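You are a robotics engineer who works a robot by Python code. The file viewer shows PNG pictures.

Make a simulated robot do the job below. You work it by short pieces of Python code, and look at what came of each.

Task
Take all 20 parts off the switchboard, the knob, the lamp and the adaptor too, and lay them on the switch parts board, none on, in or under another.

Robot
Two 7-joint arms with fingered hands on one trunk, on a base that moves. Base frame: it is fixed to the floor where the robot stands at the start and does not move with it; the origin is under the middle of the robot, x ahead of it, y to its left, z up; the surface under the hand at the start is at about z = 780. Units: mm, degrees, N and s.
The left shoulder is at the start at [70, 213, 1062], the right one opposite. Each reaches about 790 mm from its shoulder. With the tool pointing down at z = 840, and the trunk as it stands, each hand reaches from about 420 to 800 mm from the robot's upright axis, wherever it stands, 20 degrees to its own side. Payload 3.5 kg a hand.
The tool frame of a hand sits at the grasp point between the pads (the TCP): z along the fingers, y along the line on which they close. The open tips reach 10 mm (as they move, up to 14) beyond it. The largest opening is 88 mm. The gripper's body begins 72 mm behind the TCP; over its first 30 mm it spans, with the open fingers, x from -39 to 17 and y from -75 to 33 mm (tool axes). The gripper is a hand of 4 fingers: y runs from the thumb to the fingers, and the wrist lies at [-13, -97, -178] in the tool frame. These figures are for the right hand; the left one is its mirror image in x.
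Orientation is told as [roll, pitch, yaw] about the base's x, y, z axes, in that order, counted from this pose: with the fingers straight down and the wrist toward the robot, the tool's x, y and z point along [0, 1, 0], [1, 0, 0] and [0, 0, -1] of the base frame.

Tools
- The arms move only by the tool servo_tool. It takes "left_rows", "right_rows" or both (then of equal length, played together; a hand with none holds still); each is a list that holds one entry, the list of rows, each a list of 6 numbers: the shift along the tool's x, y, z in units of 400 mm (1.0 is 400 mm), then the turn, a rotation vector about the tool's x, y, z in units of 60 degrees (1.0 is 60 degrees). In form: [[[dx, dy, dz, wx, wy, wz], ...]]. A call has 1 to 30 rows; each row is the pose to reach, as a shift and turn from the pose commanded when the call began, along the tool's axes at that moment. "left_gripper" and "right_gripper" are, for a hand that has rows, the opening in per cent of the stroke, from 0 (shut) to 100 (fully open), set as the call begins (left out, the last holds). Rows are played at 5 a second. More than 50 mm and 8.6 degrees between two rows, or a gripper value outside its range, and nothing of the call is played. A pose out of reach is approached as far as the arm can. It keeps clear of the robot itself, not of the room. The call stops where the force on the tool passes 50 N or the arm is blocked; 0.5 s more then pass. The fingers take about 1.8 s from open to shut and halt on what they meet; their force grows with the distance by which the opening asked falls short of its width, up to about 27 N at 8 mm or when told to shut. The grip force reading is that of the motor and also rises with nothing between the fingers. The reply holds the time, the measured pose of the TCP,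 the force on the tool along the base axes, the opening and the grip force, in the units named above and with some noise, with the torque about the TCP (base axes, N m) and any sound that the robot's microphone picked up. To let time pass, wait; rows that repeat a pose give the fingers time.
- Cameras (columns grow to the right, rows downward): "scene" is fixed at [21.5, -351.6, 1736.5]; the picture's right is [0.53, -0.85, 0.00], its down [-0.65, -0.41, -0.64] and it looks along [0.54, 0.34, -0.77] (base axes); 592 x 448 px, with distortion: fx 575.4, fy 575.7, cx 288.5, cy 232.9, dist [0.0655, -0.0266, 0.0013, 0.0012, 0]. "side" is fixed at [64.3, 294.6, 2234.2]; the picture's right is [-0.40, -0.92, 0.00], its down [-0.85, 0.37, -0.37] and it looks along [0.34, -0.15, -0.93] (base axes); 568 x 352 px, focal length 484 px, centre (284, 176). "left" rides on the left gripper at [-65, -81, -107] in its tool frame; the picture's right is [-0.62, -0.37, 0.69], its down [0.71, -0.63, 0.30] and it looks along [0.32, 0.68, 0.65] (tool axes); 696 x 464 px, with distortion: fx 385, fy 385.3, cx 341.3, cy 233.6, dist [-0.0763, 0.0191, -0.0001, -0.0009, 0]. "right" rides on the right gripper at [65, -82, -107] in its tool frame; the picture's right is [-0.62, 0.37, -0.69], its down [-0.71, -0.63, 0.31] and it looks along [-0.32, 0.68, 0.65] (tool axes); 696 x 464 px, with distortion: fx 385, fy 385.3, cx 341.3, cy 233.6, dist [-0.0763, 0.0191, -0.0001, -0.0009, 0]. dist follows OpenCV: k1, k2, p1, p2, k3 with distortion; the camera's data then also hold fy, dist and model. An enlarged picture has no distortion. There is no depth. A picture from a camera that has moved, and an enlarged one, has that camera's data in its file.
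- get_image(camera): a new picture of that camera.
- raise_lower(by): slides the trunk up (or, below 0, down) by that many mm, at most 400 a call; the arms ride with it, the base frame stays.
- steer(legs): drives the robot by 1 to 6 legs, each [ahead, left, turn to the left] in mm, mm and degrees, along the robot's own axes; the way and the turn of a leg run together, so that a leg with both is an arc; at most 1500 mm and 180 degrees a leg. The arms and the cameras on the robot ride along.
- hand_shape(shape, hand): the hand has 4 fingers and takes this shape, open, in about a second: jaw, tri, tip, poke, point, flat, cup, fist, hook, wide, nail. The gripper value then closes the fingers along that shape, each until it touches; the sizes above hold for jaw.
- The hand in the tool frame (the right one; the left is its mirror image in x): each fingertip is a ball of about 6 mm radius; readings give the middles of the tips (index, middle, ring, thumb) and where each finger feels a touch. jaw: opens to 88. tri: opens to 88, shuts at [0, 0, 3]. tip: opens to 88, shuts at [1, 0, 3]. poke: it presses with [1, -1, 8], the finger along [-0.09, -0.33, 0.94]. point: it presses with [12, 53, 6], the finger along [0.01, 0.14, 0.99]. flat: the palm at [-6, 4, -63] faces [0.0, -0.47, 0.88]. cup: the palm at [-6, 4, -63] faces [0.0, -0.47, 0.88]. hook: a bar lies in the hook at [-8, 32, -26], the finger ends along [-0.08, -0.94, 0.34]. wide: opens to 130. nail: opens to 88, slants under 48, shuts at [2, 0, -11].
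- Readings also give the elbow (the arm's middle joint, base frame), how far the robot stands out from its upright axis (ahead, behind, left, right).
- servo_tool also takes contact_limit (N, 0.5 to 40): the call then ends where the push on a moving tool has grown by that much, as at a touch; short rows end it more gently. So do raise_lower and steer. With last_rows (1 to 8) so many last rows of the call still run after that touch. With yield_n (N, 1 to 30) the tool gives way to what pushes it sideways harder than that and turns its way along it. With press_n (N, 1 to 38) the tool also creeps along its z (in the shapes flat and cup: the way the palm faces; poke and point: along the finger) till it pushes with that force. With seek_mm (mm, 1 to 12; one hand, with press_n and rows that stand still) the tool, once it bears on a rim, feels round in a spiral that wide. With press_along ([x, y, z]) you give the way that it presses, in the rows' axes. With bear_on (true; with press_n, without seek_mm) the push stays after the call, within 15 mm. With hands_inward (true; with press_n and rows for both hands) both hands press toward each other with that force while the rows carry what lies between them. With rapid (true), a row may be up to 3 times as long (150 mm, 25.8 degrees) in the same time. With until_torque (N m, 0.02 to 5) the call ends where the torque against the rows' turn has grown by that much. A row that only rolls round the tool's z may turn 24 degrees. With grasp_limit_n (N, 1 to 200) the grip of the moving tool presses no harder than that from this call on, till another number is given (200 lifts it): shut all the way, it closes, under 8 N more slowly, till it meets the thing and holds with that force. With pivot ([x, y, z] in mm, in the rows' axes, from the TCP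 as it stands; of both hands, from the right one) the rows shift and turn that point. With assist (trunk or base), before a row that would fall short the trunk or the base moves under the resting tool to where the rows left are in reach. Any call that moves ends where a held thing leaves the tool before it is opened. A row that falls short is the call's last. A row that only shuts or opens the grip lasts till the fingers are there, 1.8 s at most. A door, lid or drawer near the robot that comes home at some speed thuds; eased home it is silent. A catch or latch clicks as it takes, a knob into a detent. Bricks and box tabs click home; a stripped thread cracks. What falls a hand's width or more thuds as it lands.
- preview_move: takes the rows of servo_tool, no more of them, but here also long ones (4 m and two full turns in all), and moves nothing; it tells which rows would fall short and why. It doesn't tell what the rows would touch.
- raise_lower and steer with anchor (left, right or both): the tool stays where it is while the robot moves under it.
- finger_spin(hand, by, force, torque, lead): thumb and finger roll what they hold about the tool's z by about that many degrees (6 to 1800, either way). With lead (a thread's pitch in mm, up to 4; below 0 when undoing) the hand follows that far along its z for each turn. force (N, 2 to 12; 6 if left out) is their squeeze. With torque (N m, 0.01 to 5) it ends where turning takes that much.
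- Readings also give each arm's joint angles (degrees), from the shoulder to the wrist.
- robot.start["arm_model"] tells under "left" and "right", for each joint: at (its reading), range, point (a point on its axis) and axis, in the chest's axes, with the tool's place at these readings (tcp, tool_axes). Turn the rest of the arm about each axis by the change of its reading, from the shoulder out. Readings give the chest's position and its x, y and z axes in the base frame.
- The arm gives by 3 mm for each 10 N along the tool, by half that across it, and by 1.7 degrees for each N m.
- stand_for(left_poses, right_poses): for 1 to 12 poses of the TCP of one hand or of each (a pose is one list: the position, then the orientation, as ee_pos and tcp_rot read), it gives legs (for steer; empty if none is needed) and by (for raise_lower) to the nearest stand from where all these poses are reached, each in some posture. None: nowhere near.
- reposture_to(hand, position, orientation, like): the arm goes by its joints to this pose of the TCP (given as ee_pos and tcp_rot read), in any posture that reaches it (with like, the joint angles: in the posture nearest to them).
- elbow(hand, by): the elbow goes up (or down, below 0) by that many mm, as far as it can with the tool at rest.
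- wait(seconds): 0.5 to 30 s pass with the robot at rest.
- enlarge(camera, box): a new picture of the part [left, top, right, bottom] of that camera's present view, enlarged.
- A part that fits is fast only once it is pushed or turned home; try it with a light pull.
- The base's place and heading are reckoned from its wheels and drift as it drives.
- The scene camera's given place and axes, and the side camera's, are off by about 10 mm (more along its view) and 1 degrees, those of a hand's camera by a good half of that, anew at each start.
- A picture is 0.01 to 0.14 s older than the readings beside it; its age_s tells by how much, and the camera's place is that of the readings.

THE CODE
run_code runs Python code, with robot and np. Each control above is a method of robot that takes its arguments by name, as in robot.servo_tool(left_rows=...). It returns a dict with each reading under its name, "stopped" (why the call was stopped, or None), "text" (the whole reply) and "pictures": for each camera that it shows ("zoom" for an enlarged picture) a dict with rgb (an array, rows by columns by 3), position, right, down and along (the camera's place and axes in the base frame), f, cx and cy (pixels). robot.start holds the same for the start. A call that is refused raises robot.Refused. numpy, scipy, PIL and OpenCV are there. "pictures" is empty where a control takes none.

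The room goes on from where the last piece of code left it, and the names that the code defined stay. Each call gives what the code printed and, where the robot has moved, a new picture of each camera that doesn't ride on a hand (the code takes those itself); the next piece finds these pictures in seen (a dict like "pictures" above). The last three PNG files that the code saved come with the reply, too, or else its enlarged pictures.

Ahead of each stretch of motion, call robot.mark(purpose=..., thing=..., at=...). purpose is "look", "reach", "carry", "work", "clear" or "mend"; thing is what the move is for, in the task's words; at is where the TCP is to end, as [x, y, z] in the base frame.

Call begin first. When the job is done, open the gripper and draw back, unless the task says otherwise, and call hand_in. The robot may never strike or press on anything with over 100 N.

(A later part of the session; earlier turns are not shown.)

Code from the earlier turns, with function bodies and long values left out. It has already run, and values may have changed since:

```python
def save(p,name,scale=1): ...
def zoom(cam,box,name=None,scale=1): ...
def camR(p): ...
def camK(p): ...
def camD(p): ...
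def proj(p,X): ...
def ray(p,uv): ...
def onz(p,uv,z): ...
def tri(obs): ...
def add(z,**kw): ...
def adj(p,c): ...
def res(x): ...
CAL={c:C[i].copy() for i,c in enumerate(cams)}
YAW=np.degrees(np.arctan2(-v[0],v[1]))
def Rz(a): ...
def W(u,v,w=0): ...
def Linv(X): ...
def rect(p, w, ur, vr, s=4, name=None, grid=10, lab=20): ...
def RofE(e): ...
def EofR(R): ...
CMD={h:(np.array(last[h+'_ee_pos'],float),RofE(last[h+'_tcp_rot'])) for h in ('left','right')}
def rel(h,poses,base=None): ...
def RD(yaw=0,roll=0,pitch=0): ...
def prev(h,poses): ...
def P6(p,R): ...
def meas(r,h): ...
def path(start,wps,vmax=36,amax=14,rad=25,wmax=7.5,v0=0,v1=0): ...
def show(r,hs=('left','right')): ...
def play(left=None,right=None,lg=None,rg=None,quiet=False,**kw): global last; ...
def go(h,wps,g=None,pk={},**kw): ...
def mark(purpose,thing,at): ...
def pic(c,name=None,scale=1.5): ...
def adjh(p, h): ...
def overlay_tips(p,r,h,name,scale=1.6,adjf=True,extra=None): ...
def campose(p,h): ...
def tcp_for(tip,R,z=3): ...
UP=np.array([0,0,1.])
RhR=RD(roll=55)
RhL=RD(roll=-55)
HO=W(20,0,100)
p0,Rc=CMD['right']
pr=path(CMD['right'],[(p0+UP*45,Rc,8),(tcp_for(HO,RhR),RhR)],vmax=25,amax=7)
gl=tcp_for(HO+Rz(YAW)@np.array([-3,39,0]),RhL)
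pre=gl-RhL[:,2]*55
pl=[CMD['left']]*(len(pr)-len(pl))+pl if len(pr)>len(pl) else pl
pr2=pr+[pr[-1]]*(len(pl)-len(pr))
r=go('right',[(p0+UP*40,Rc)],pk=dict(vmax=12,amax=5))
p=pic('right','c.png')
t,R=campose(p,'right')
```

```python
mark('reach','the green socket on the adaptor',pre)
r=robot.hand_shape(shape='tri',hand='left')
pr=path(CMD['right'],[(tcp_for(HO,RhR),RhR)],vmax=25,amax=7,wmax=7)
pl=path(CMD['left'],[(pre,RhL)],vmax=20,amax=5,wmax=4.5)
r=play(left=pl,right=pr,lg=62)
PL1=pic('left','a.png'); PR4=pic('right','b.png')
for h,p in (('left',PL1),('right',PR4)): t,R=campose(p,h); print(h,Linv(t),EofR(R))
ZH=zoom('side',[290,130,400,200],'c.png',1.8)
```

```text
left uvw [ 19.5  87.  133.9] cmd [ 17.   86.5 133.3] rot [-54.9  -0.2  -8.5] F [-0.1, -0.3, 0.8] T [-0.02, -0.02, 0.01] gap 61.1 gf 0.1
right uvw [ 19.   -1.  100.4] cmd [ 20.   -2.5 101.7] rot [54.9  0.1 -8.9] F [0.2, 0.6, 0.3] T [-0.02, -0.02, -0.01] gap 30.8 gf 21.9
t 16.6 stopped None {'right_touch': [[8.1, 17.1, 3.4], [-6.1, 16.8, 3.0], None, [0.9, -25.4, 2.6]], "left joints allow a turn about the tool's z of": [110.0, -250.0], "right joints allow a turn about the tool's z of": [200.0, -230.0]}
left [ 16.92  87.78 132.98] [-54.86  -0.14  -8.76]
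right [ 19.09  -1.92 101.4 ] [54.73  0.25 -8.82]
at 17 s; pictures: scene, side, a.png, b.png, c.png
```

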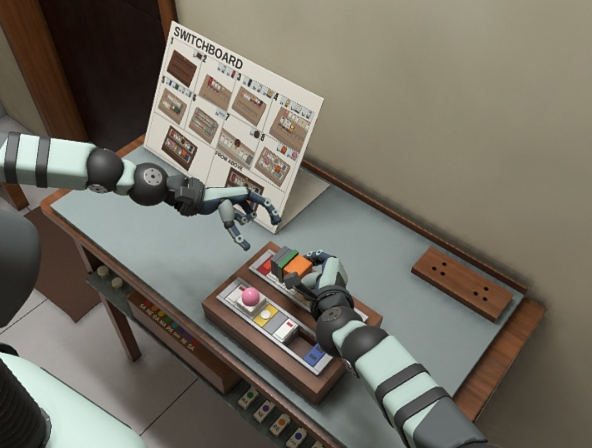

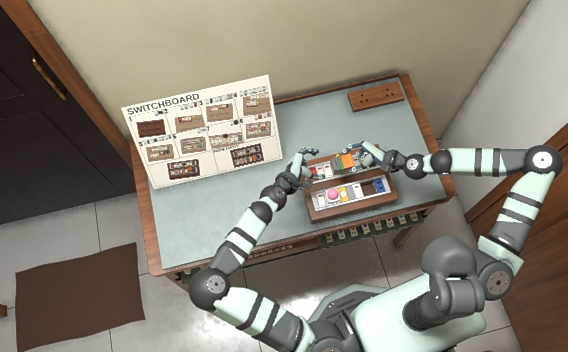

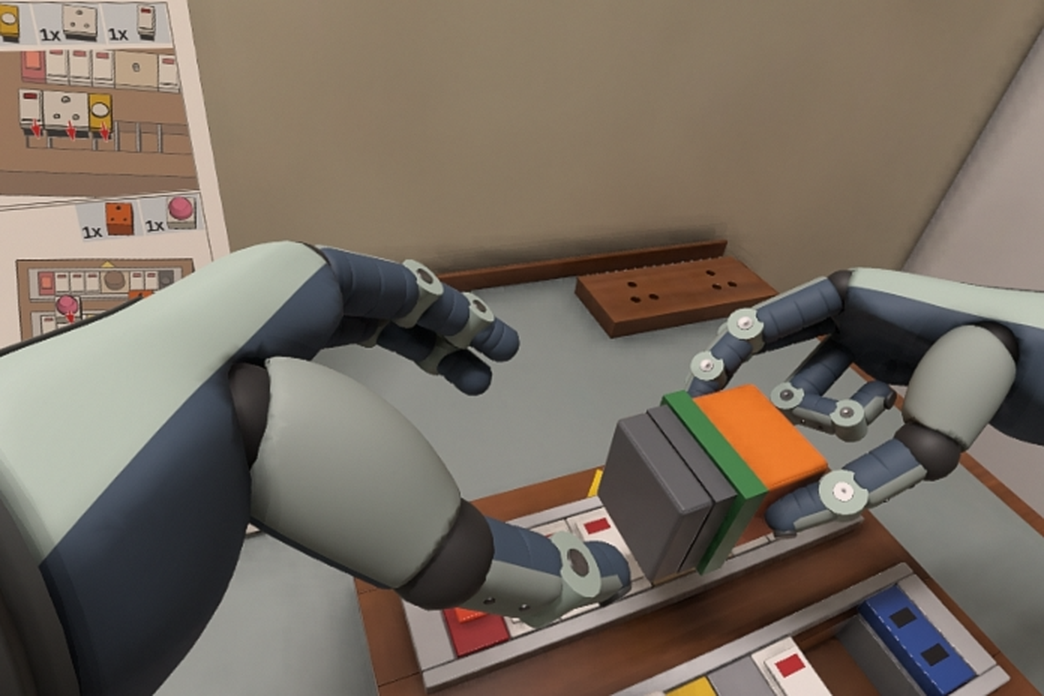

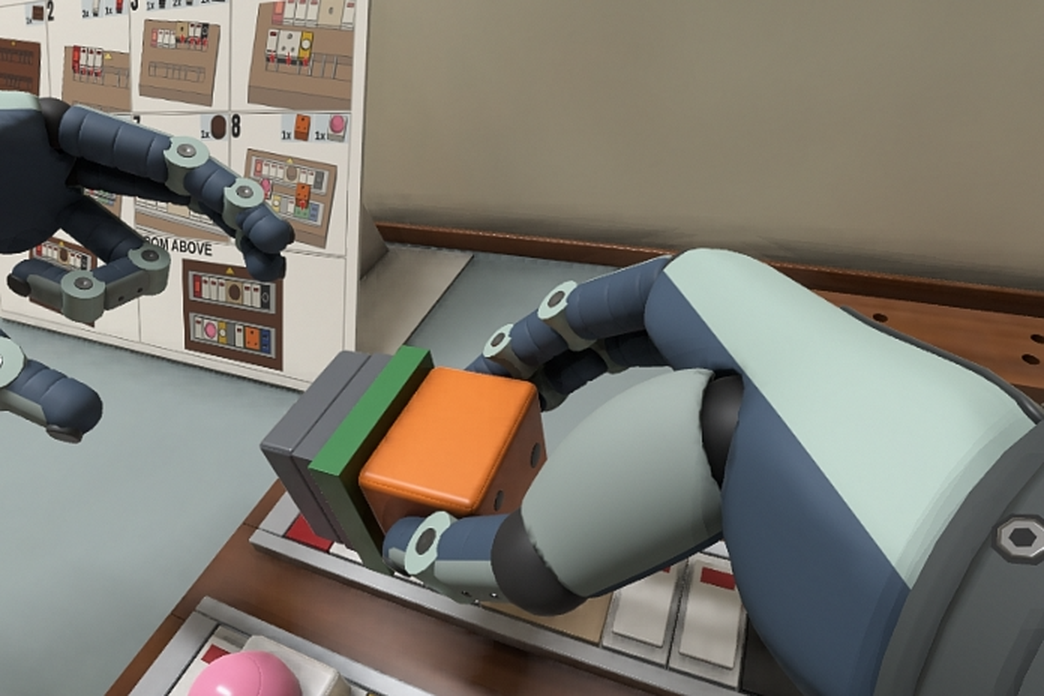

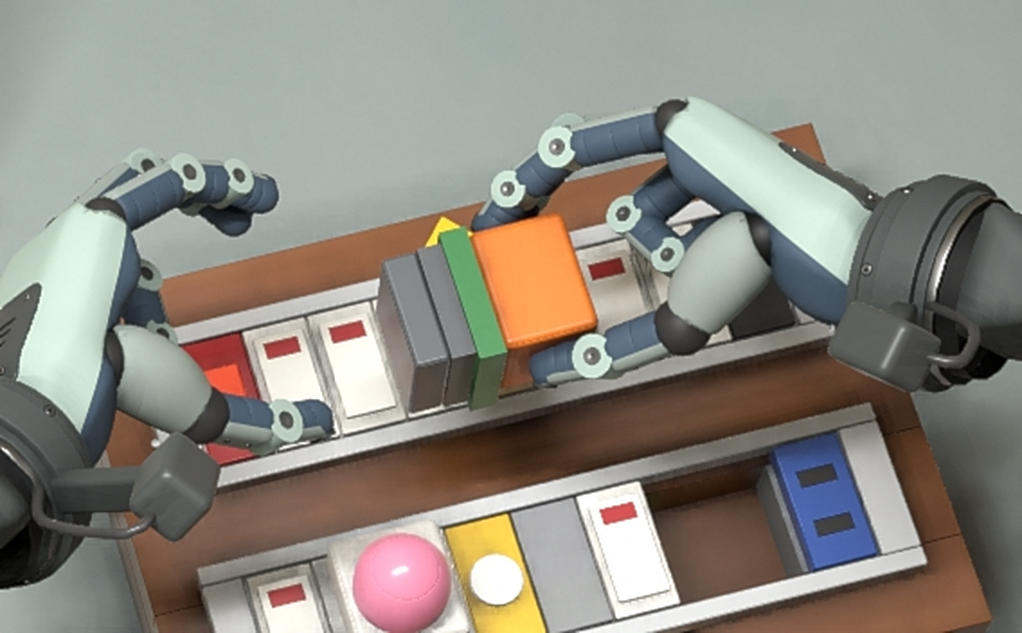

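```python
def px(uv,s): return (np.array(uv,float)+0.5)/s-0.5
qL=adjh(PL1,'left');qR=adjh(PR4,'right');qS=adj(ZH,CAL['side'])
for n,a,b,c in [('gTFL',(745,499),(308,465),(481,359)),('gTFR',(767,490),(337,476),(507,352)),('gTBL',(664,394),(400,345),(441,232)),('gTBR',(683,391),(429,349),(467,227)),('bTFL',(686,513),(261,445),(417,363)),('bTBL',(620,420),(342,351),(384,261))]:
    X,e=tri([(qL,px(a,1.5)),(qR,px(b,1.5))]); X2,e2=tri([(qL,px(a,1.5)),(qR,px(b,1.5)),(qS,px(c,1.8))]); print(n,Linv(X),np.round(e,1),Linv(X2),np.round(e2,1))
X,e=tri([(qL,px((655,583),1.5)),(qS,px((410,416),1.8))]);print(Linv(X),e)
rect(qL,10,(-110,110),(-150,150),4,'a.png');
```

```text
gTFL [ -5.95  29.69 118.56] [0.1 0.1] [ -6.02  28.9  118.82] [0.8 0.5 1. ]
gTFR [ -6.03  21.31 118.62] [0.5 0.5] [ -6.01  20.48 118.89] [0.9 0.9 1.1]
gTBL [ 37.02  29.76 119.1 ] [0.3 0.3] [ 37.55  28.9  119.27] [0.6 1.2 1.6]
gTBR [ 37.72  21.33 118.26] [0.1 0.1] [ 37.92  20.39 118.48] [0.9 0.8 1.5]
bTFL [ -3.09  47.44 116.08] [0. 0.] [ -2.49  47.3  116.23] [0.6 0.7 1.2]
bTBL [ 33.42  47.99 115.92] [0.2 0.2] [ 33.94  47.66 115.98] [0.3 0.8 1. ]
[-4.68 47.07 79.75] [np.float64(0.12111372216028243), np.float64(0.12111372216017445)]
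at 17 s; pictures: a.png
```

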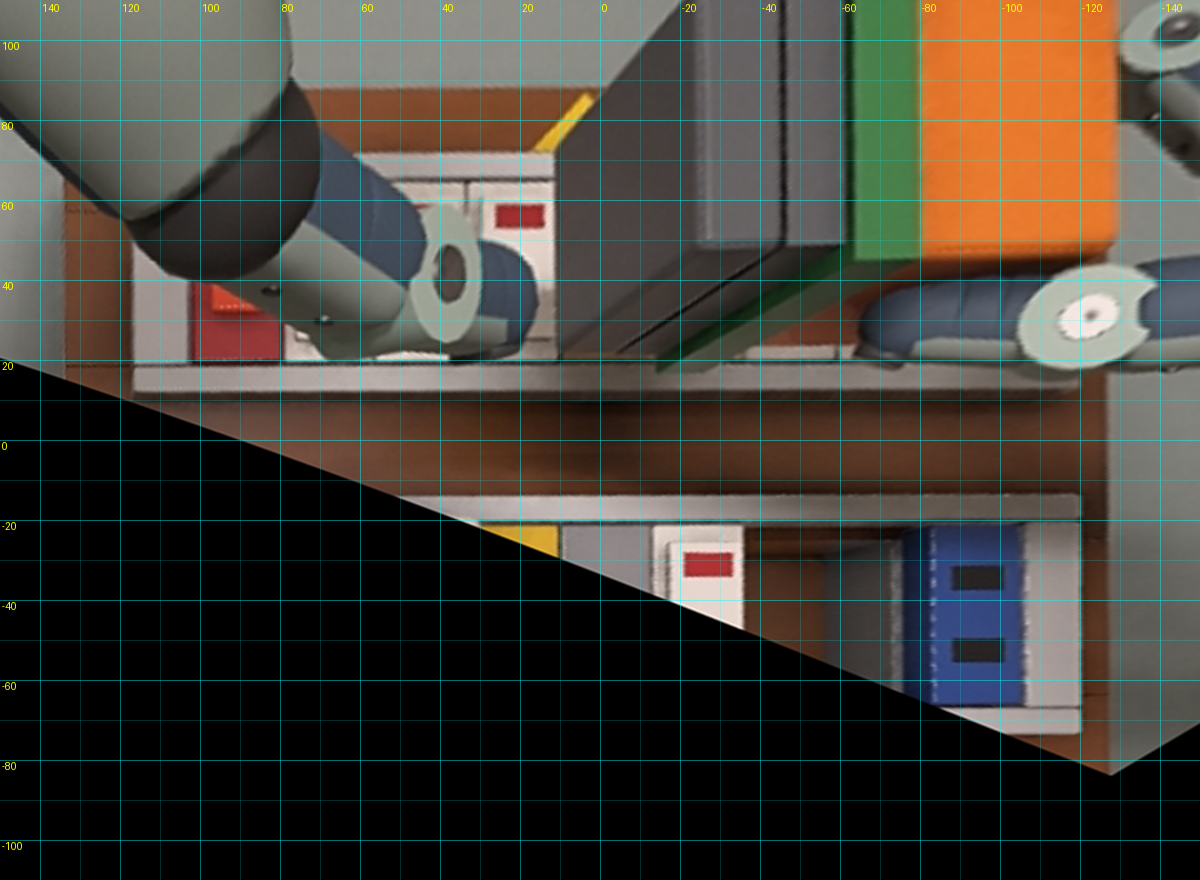

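```python
gl=tcp_for(W(17.5,38.5,98),RhL)
mark('reach','the green socket on the adaptor',gl)
r=go('left',[(gl,RhL)],pk=dict(vmax=20,amax=7))
zoom('side',[290,130,400,200],'a.png',1.8)
r=play(left=[CMD['left']],lg=0,grasp_limit_n=22); show(r); print(r['left_fingertips'])
pic('left','b.png');zoom('side',[290,130,400,200],'c.png',1.8);
```

```text
left uvw [ 18.   40.5 100.1] cmd [17.5 41.  99.7] rot [-54.7  -0.2  -8.6] F [-0.3, -0.2, 0.2] T [0.02, 0.03, -0.01] gap 61.1 gf 0.1
t 18.1 stopped None {'right_touch': [[8.6, 17.8, 3.5], [-7.2, 17.9, 2.8], None, [1.1, -24.3, 3.3]], "left joints allow a turn about the tool's z of": [120.0, -240.0]}
left uvw [ 18.1  40.8 100.4] cmd [17.5 41.  99.7] rot [-55.   -0.2  -8.6] F [0.4, 0.1, 0.1] T [0.0, -0.03, 0.01] gap 34.0 gf 21.9
t 19.8 stopped None {'left_mean force': [0.11, -0.04, -0.23], 'left_touch': [[-7.5, 16.1, 3.2], [7.2, 15.1, 2.6], None, [0.6, -23.0, 2.0]], 'right_mean force': [-0.07, -0.08, -0.76], 'right_touch': [[8.6, 18.0, 4.3], [-7.2, 16.4, 3.1], None, [0.2, -24.6, 1.3]], "left joints allow a turn about the tool's z of": [120.0, -240.0]}
left uvw [ 18.1  40.8 100.4] cmd [17.5 41.  99.7] rot [-55.   -0.2  -8.6] F [0.4, 0.1, 0.1] T [0.0, -0.03, 0.01] gap 34.0 gf 21.9
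right uvw [ 19.   -1.1 100.5] cmd [ 20.   -2.5 101.7] rot [54.9  0.1 -8.9] F [0.3, -0.2, -0.4] T [0.03, 0.01, 0.03] gap 30.8 gf 22.0
t 19.8 stopped None {'left_mean force': [0.11, -0.04, -0.23], 'left_touch': [[-7.5, 16.1, 3.2], [7.2, 15.1, 2.6], None, [0.6, -23.0, 2.0]], 'right_mean force': [-0.07, -0.08, -0.76], 'right_touch': [[8.6, 18.0, 4.3], [-7.2, 16.4, 3.1], None, [0.2, -24.6, 1.3]], "left joints allow a turn about the tool's z of": [120.0, -240.0]}
[[-7.4, 20.9, 3.0], [7.4, 19.4, 3.6], [21.6, -5.5, -47.3], [0.7, -27.0, 2.2]]
at 20 s; pictures: scene, side, a.png, b.png, c.png
```

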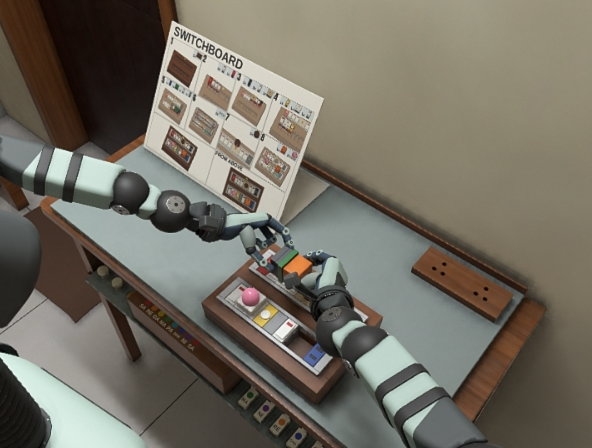

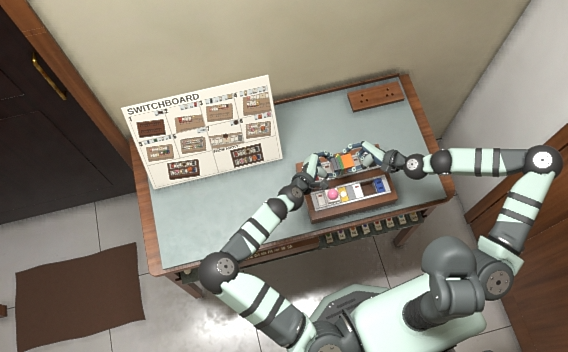

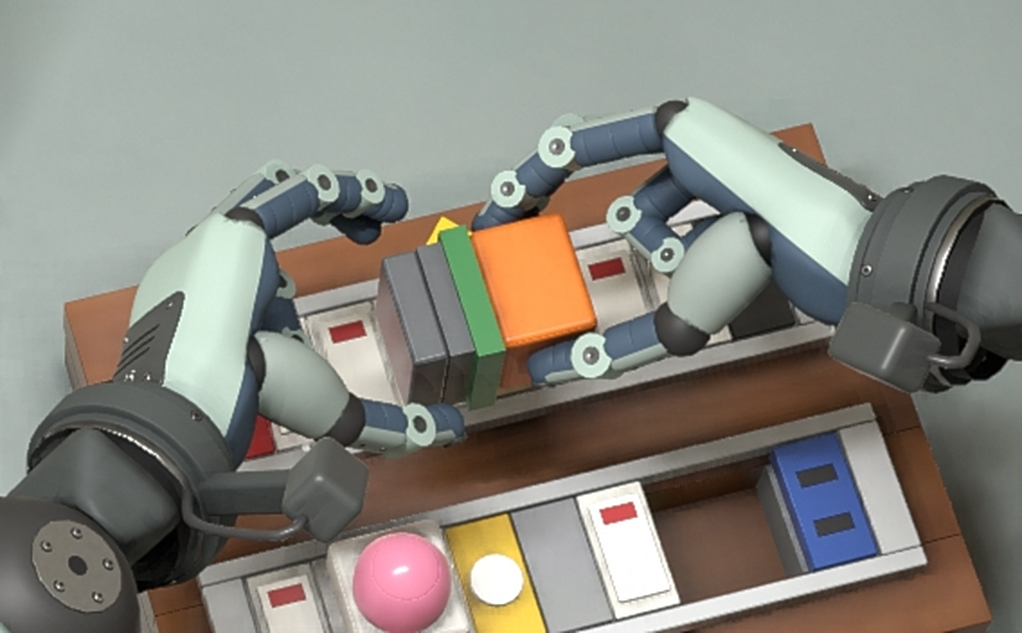

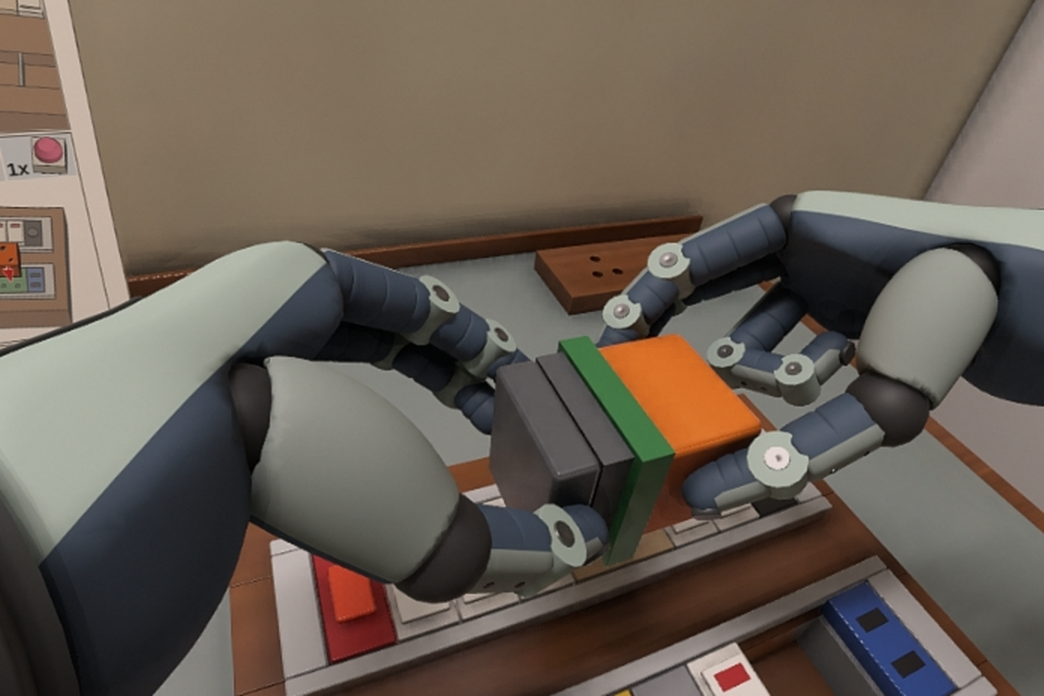

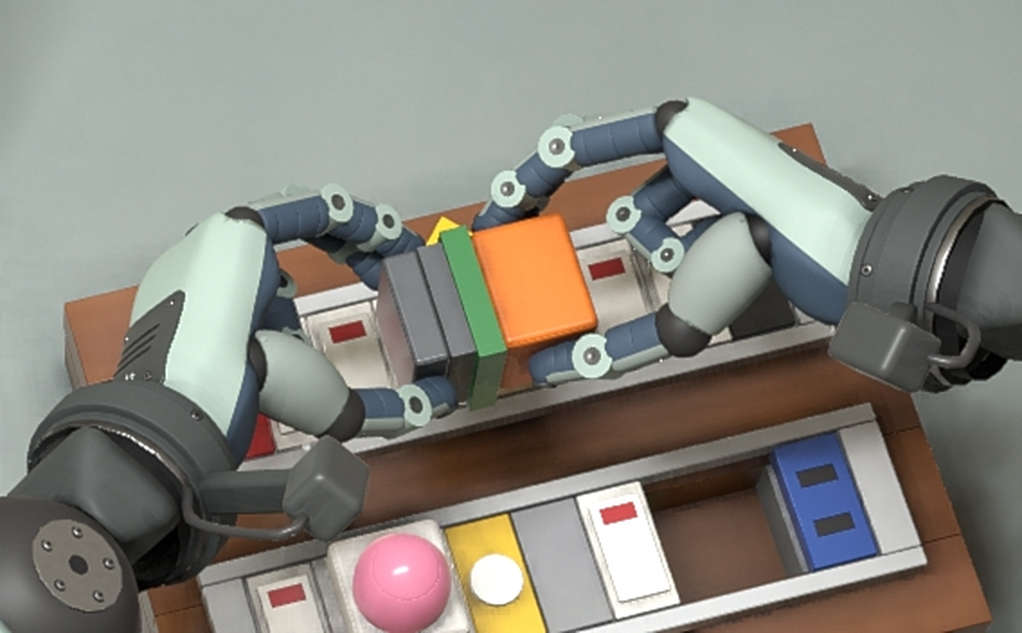

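```python
Vv=Rz(YAW)@np.array([0,1.,0]); Uu=Rz(YAW)@np.array([1.,0,0])
(pl0,Rl),(pr0,Rr)=CMD['left'],CMD['right']
mark('work','the adaptor out of its socket',pr0-Vv*7)
ds=(1,2,3,4,5.5,7)
r=play(left=[(pl0+Vv*d,Rl) for d in ds],right=[(pr0-Vv*d,Rr) for d in ds])
pic('left','b.png');zoom('side',[290,130,400,200],'c.png',1.8);
```

```text
left uvw [17.3 43.5 99.5] cmd [17.5 48.  99.7] rot [-55.   -0.3  -8.8] F [-1.2, -10.2, 0.6] T [0.02, 0.0, 0.06] gap 26.6 gf 21.9
right uvw [ 17.6  -4.2 100.7] cmd [ 20.   -9.5 101.7] rot [55.1  0.1 -8.6] F [1.3, 9.9, -1.5] T [-0.01, 0.03, -0.08] gap 30.3 gf 22.5
t 21.5 stopped None {'left_touch': [[-8.4, 16.1, 2.9], [5.4, 14.3, 5.0], None, [-2.3, -22.8, 3.2]], 'right_touch': [[7.7, 18.4, 3.5], [-6.5, 16.5, 3.1], None, [1.8, -25.1, 3.3]], "left joints allow a turn about the tool's z of": [120.0, -240.0], "right joints allow a turn about the tool's z of": [230.0, -230.0]}
at 22 s; pictures: scene, side, b.png, c.png
```

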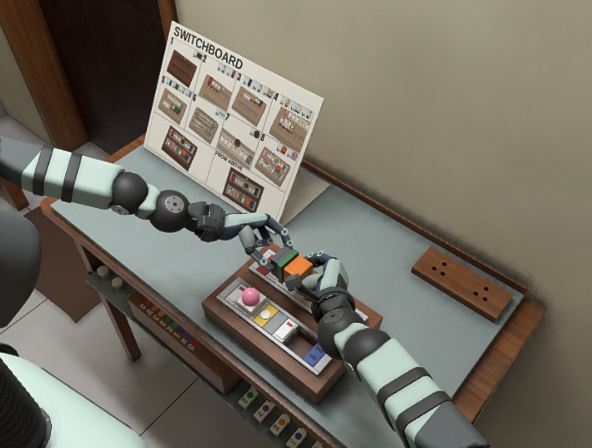

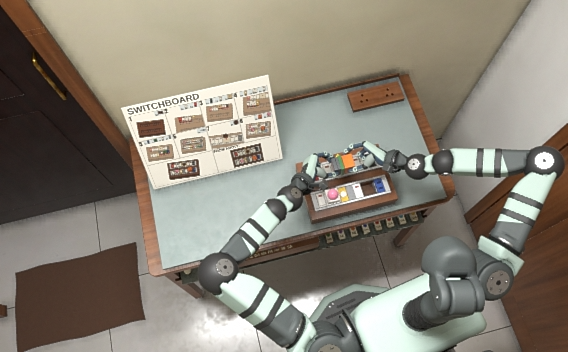

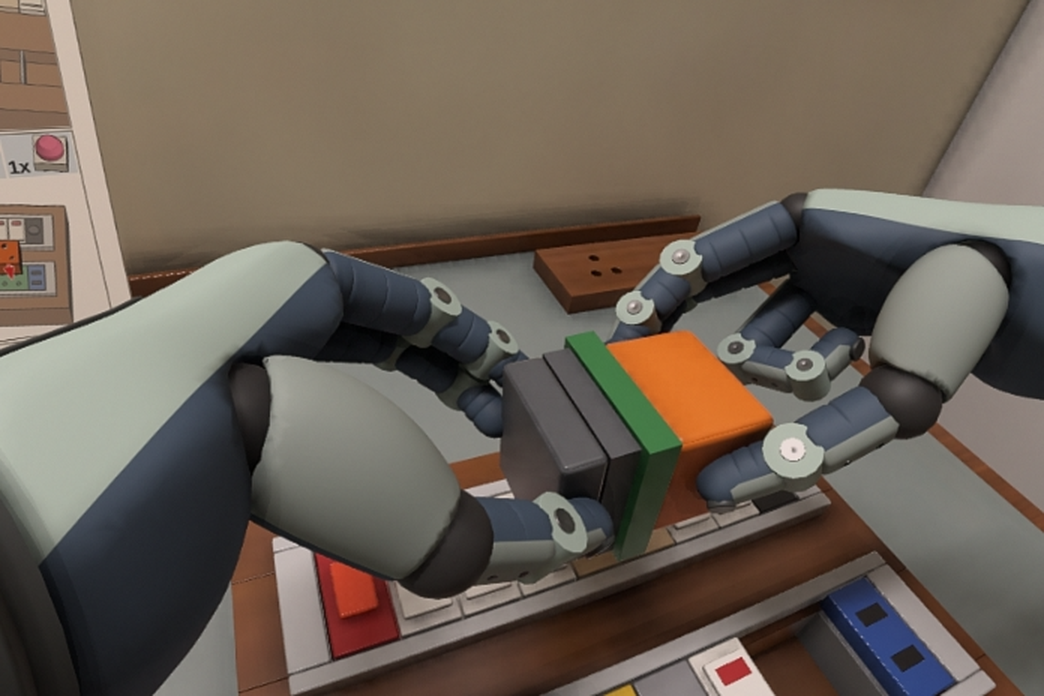

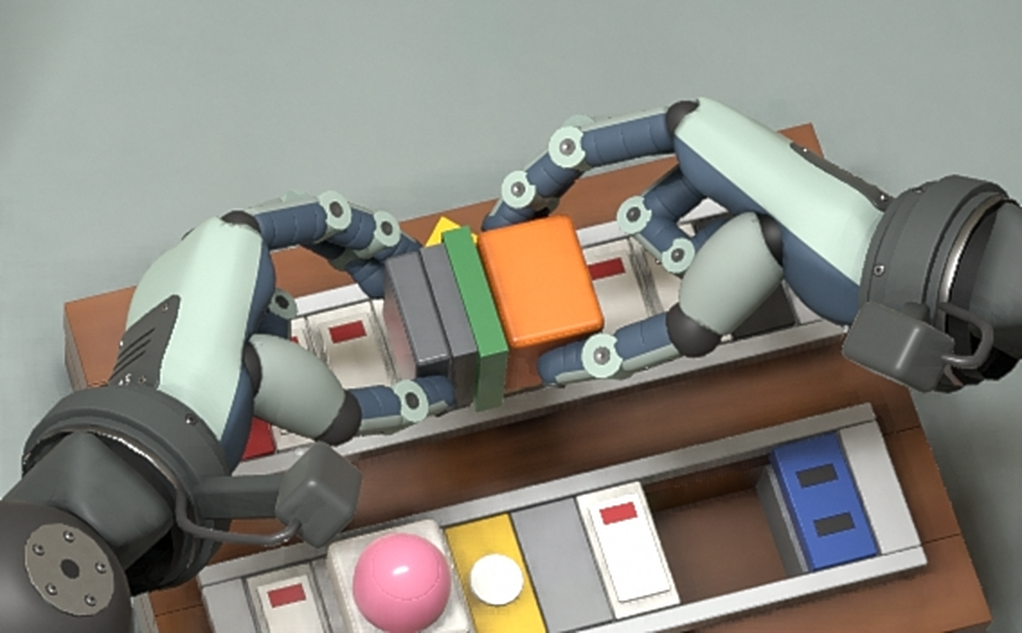

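```python
print(r['left_fingertips'],r['right_fingertips'])
zoom('left',[290,200,470,400],'a.png',1.5);zoom('scene',[245,220,335,300],'b.png',1.8);zoom('right',[130,200,340,400],'c.png',1.5);
```

```text
[[-7.7, 18.8, 5.1], [7.5, 17.4, 2.9], [20.8, -3.8, -55.1], [-2.3, -26.1, 2.1]] [[7.8, 21.1, 3.3], [-7.4, 20.1, 3.4], [-20.7, -3.0, -54.5], [3.0, -27.6, 2.4]]
at 22 s; pictures: a.png, b.png, c.png
```

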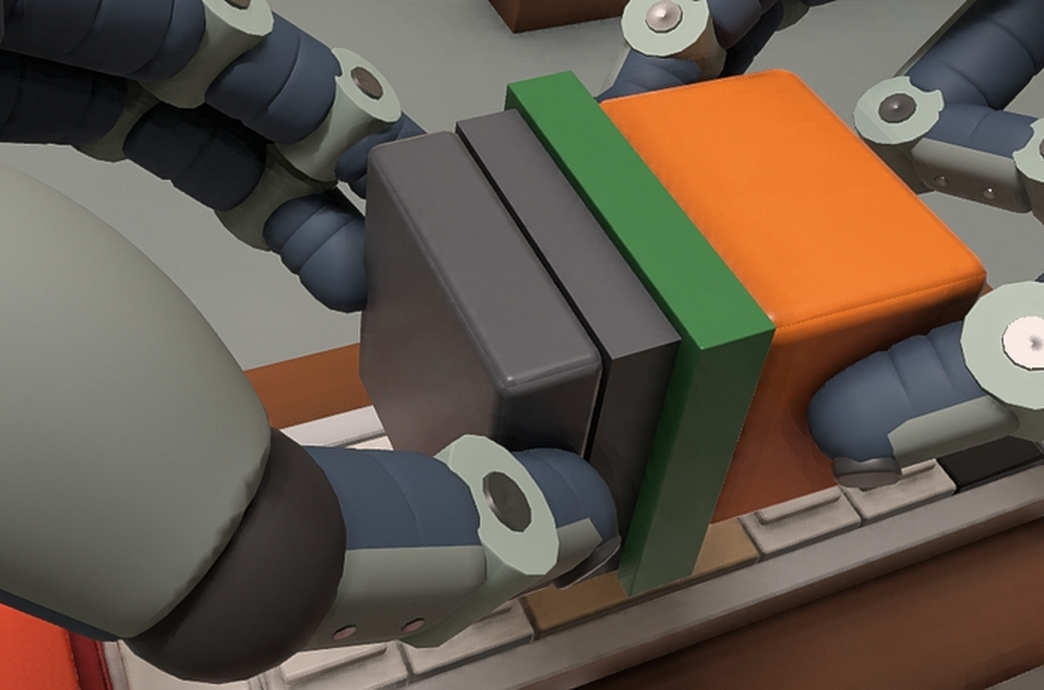

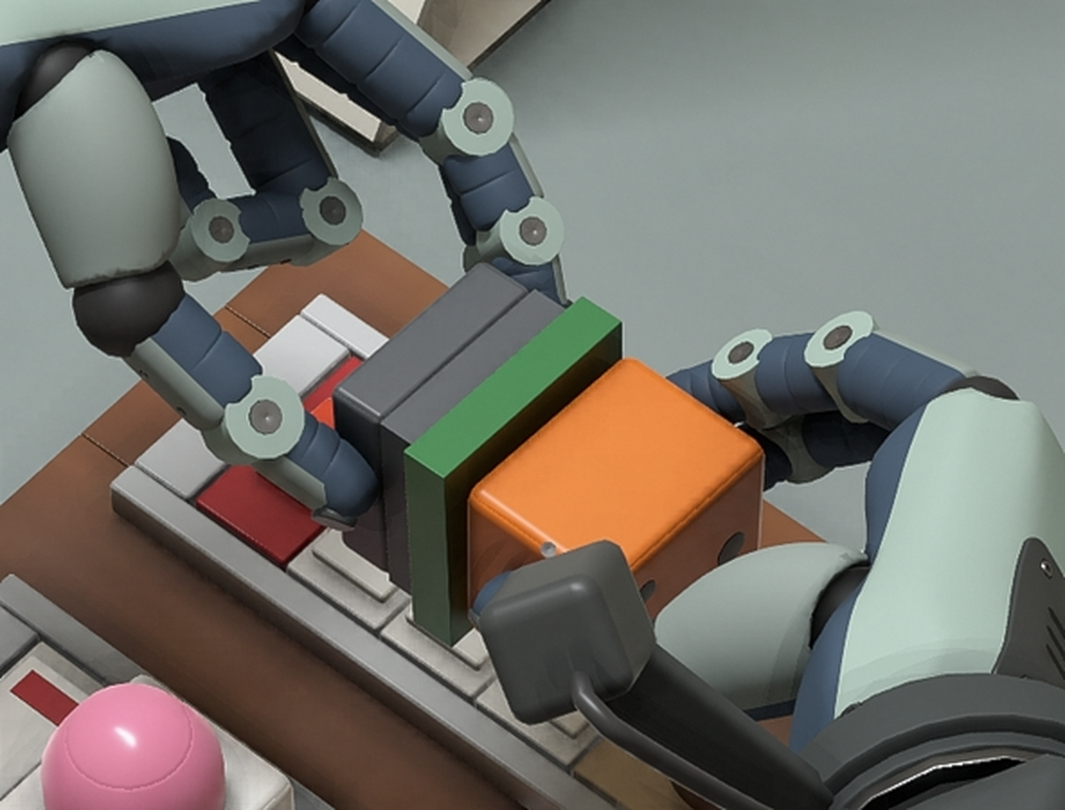

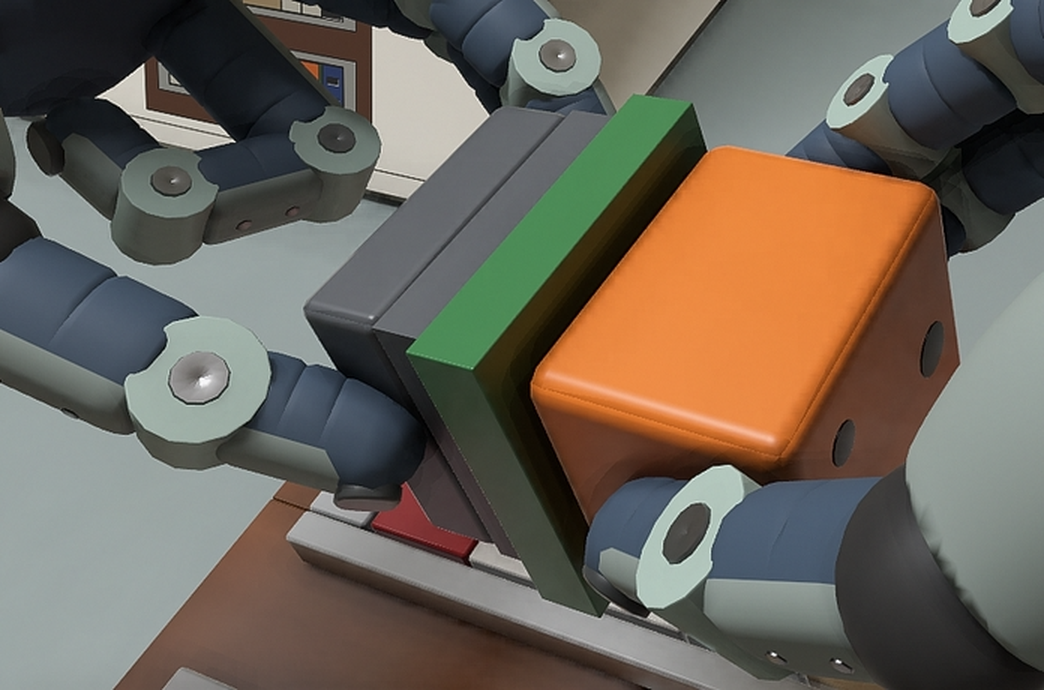

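```python
ds=(8,9,10)
r=play(left=[(pl0+Vv*d,Rl) for d in ds],right=[(pr0-Vv*d,Rr) for d in ds])
print(r['left_fingertips'],r['right_fingertips'])
zoom('left',[290,200,470,400],'a.png',1.5);zoom('scene',[245,220,335,300],'b.png',1.8);
```

```text
left uvw [18.2 52.2 99.7] cmd [17.5 51.  99.7] rot [-54.8  -0.2  -8.6] F [0.8, 0.5, -0.6] T [0.01, -0.03, 0.01] gap 26.7 gf 15.2
right uvw [ 19.1 -12.3  99.2] cmd [ 20.  -12.5 101.7] rot [54.9  0.  -8.8] F [0.4, 1.3, 0.0] T [0.02, 0.01, -0.03] gap 29.5 gf 22.8
t 22.6 stopped None {'left_touch': [[-8.1, 15.7, 3.7], [5.8, 15.5, 4.4], None, [2.8, -22.8, 3.1]], 'right_touch': [[7.0, 16.8, 3.3], [-7.0, 17.5, 2.7], None, [-0.8, -24.8, 3.1]], "left joints allow a turn about the tool's z of": [120.0, -250.0], "right joints allow a turn about the tool's z of": [210.0, -230.0], 'heard': 'pop'}
[[-7.5, 18.7, 3.0], [7.4, 19.0, 3.0], [20.8, -3.8, -55.1], [1.5, -25.7, 1.8]] [[8.1, 20.0, 2.6], [-6.7, 21.2, 2.8], [-20.7, -3.0, -54.5], [-0.5, -28.5, 3.6]]
at 23 s; pictures: scene, side, a.png, b.png
```

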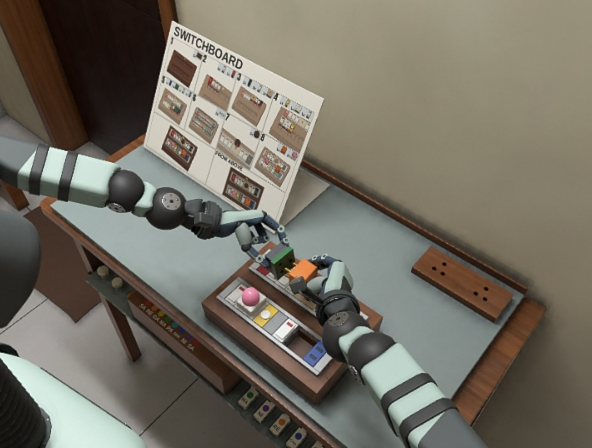

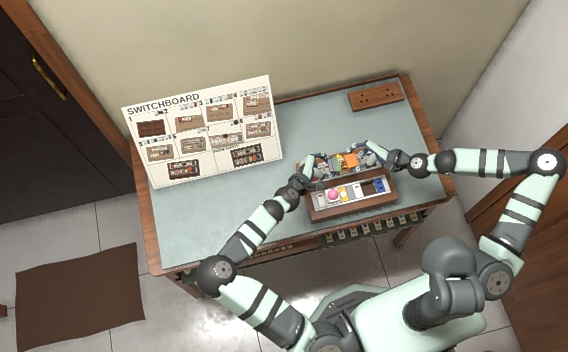

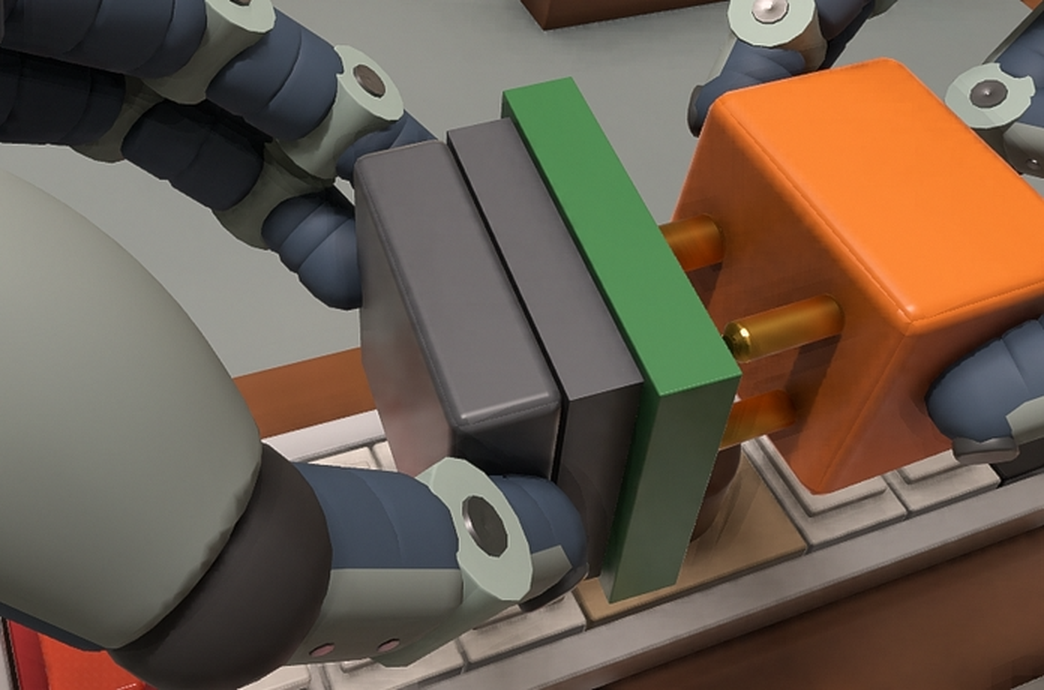

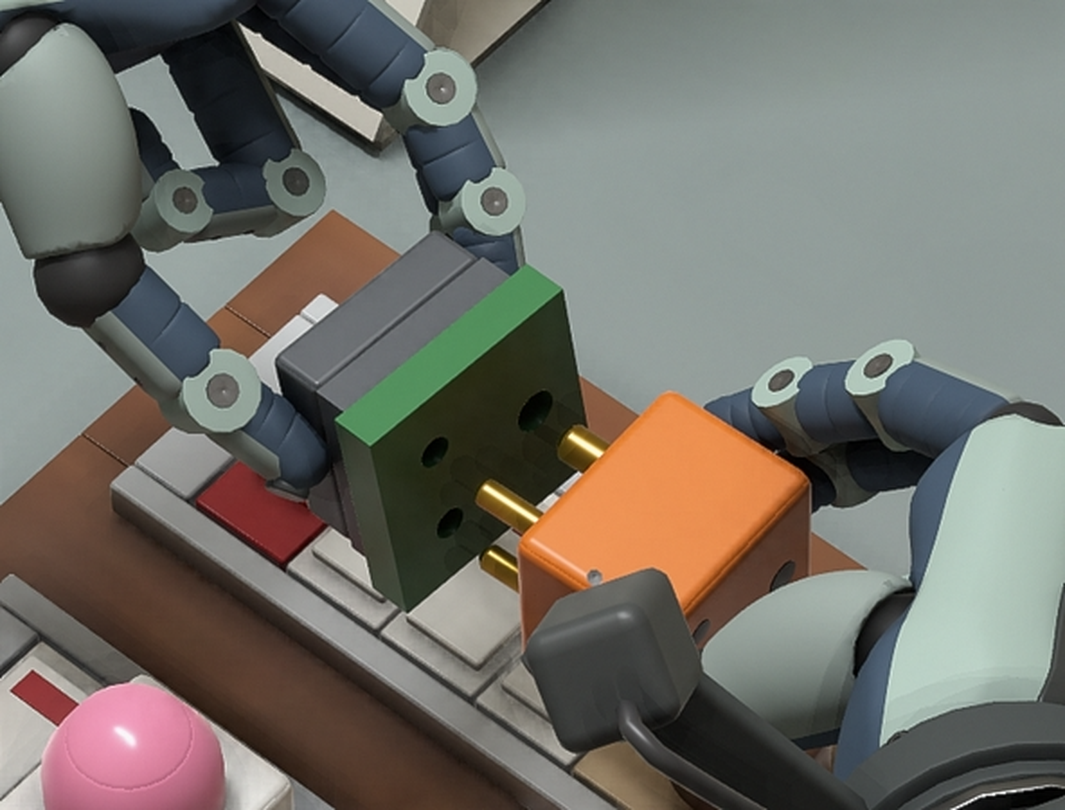

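```python
a=adjh(zoom('left',[290,200,470,400]),'left'); b=adj(zoom('scene',[245,220,335,300]),CAL['scene'])
G={}
for n,x,y in [('TFL',(661,395),(335,419)),('TFR',(741,375),(372,446)),('TBL',(502,91),(528,265)),('TBR',(571,77),(564,290)),('BFL',(610,600),(372,586)),('BFR',(676,584),(406,611)),('aTFL',(908,322),(521,543)),('aTBL',(722,98),(668,394)),('aTBR',(890,62),(808,480))]:
    X,e=tri([(a,px(x,1.5)),(b,px(y,1.8))]);G[n]=Linv(X);print(n,G[n],np.round(e,1))
d=G['TFL']+G['TFR']-G['BFL']-G['BFR'];print('tilt',np.degrees(np.arctan2(-d[1],d[2])))
```

```text
TFL [ -5.46  40.99 115.85] [0. 0.]
TFR [ -6.01  32.31 116.46] [0. 0.]
TBL [ 39.34  37.05 117.1 ] [0.1 0.1]
TBR [ 38.45  28.33 118.3 ] [0.1 0.1]
BFL [-4.25 35.09 72.16] [0.3 0.3]
BFR [-5.17 26.69 73.22] [0. 0.]
aTFL [ -1.     4.16 109.33] [0.1 0.1]
aTBL [ 37.43   4.58 110.84] [0.2 0.2]
aTBR [ 38.8  -24.33 110.51] [0.1 0.1]
tilt -7.547240844147631
at 23 s; pictures: 109_zoom.png, 110_zoom.png
```

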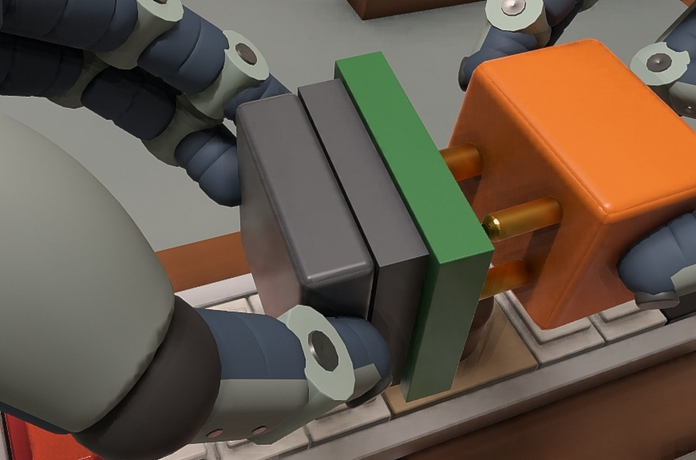

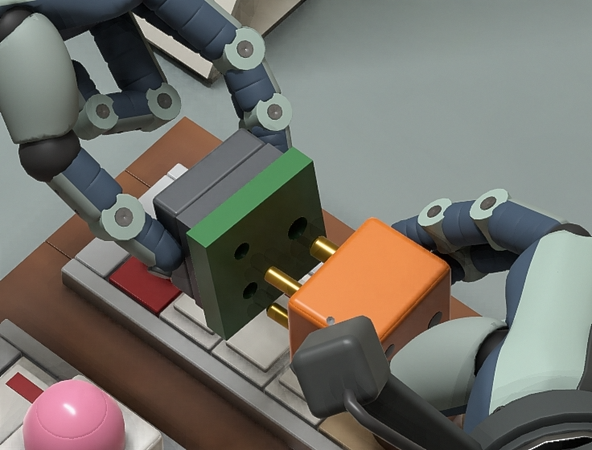

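```python
mark('carry','the adaptor and the green socket',W(180,-200,-23.5))
pl=path(CMD['left'],[(W(70,220,90),RhL,70),(W(70,220,-11),RhL)],vmax=26,amax=7)
pr=path(CMD['right'],[(W(180,-200,90),RhR,80),(W(180,-200,-14),RhR)],vmax=32,amax=8)
r=play(left=pl,right=pr)
def touch(h,d=16,lim=3,step=2.5,**kw):
    p0,R=CMD[h]; n=int(np.ceil(d/step))
    return play(**{h:[(p0-UP*d*(i+1)/n,R) for i in range(n)]},contact_limit=lim,**kw)
r=touch('right'); print(r['text'][:300])
r=touch('left')
for h,n in (('left','a.png'),('right','b.png')):
    p=pic(h,n); t,R=campose(p,h); print(h,Linv(t),EofR(R))
```

```text
left uvw [ 70.5 219.5 -12.3] cmd [ 70. 220. -11.] rot [-54.8  -0.2  -8.6] F [-0.2, 0.0, -0.3] T [0.0, 0.01, 0.02] gap 28.7 gf 15.0
right uvw [ 177.3 -200.2  -15.6] cmd [ 180. -200.  -14.] rot [54.9  0.  -8.8] F [-1.3, 0.2, 0.6] T [0.01, 0.01, 0.0] gap 29.5 gf 21.7
t 25.9 stopped None {'left_touch': [[-7.5, 16.0, 3.3], [5.8, 15.6, 3.8], None, [-1.6, -23.1, 2.5]], 'right_touch': [[8.0, 17.8, 2.2], [-6.5, 15.6, 2.9], None, [0.8, -24.1, 3.3]], "left joints allow a turn about the tool's z of": [60.0, -120.0], "right joints allow a turn about the tool's z of": [100.0, -40.0]}
right uvw [ 178.2 -200.1  -22.9] cmd [ 178.2 -200.1  -22.9] rot [54.9 -0.1 -8.8] F [0.5, 1.1, 0.7] T [0.0, -0.02, -0.03] gap 29.4 gf 21.9
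t 27.6 stopped stopped in row 6 (right hand): the force on the tool changed by as much as was asked; the commanded pose now lies on the row's line, as far along as the tool got {'left_touch': [[-6.6, 16.0, 2.9], [6.5, 15.1, 3.8], None, [-1.0, -22.6, 3.2]], 'right_touch': [[7.4, 17.0, 2.6], [-6.6, 17.2, 2.8], None, [1.0, -24.6, 2.7]], "right joints allow a turn about the tool's z of": [100.0, -40.0], 'stopped in row 6 (right hand)': "the force on the tool changed by as much as was asked; the commanded pose now lies on the row's line, as far along as the tool got"}
time: 27.6
left_ee_pos: [594.9, 136.4, 831.5]
left_tcp_rot: [-54.8, -0.3, -8.6]
left_force: [-0.3, 0.0, 0.7]
left_wrist_torque: [0.02, -0.05, -0.01]
left_finger_gap: 29.2
left_finger_force: 15.2
left_shape: tri
left_fingertips: [[-7.5, 18.8, 3.1], [7.1, 17.5, 3.5], [20.8, -3.8, -55.1], [-0.5, -27.0,
left uvw [ 71.5 220.8 -19.5] cmd [ 71.5 220.8 -19.5] rot [-54.8  -0.4  -8.6] F [0.2, -0.1, 0.9] T [0.02, 0.0, 0.02] gap 28.2 gf 18.9
t 29.3 stopped stopped in row 6 (left hand): the force on the tool changed by as much as was asked; the commanded pose now lies on the row's line, as far along as the tool got {'left_touch': [[-7.2, 15.8, 2.6], [6.6, 15.3, 4.6], None, [-0.6, -22.3, 2.9]], 'right_touch': [[7.5, 17.1, 2.2], [-6.9, 16.8, 2.8], None, [0.6, -26.0, 2.4]], "left joints allow a turn about the tool's z of": [60.0, -120.0], 'stopped in row 6 (left hand)': "the force on the tool changed by as much as was asked; the commanded pose now lies on the row's line, as far along as the tool got"}
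left [ 71.82 219.86 -20.16] [-54.81  -0.29  -8.67]
right [ 178.19 -201.9   -22.64] [54.77  0.03 -8.72]
at 29 s; pictures: scene, side, a.png, b.png
```

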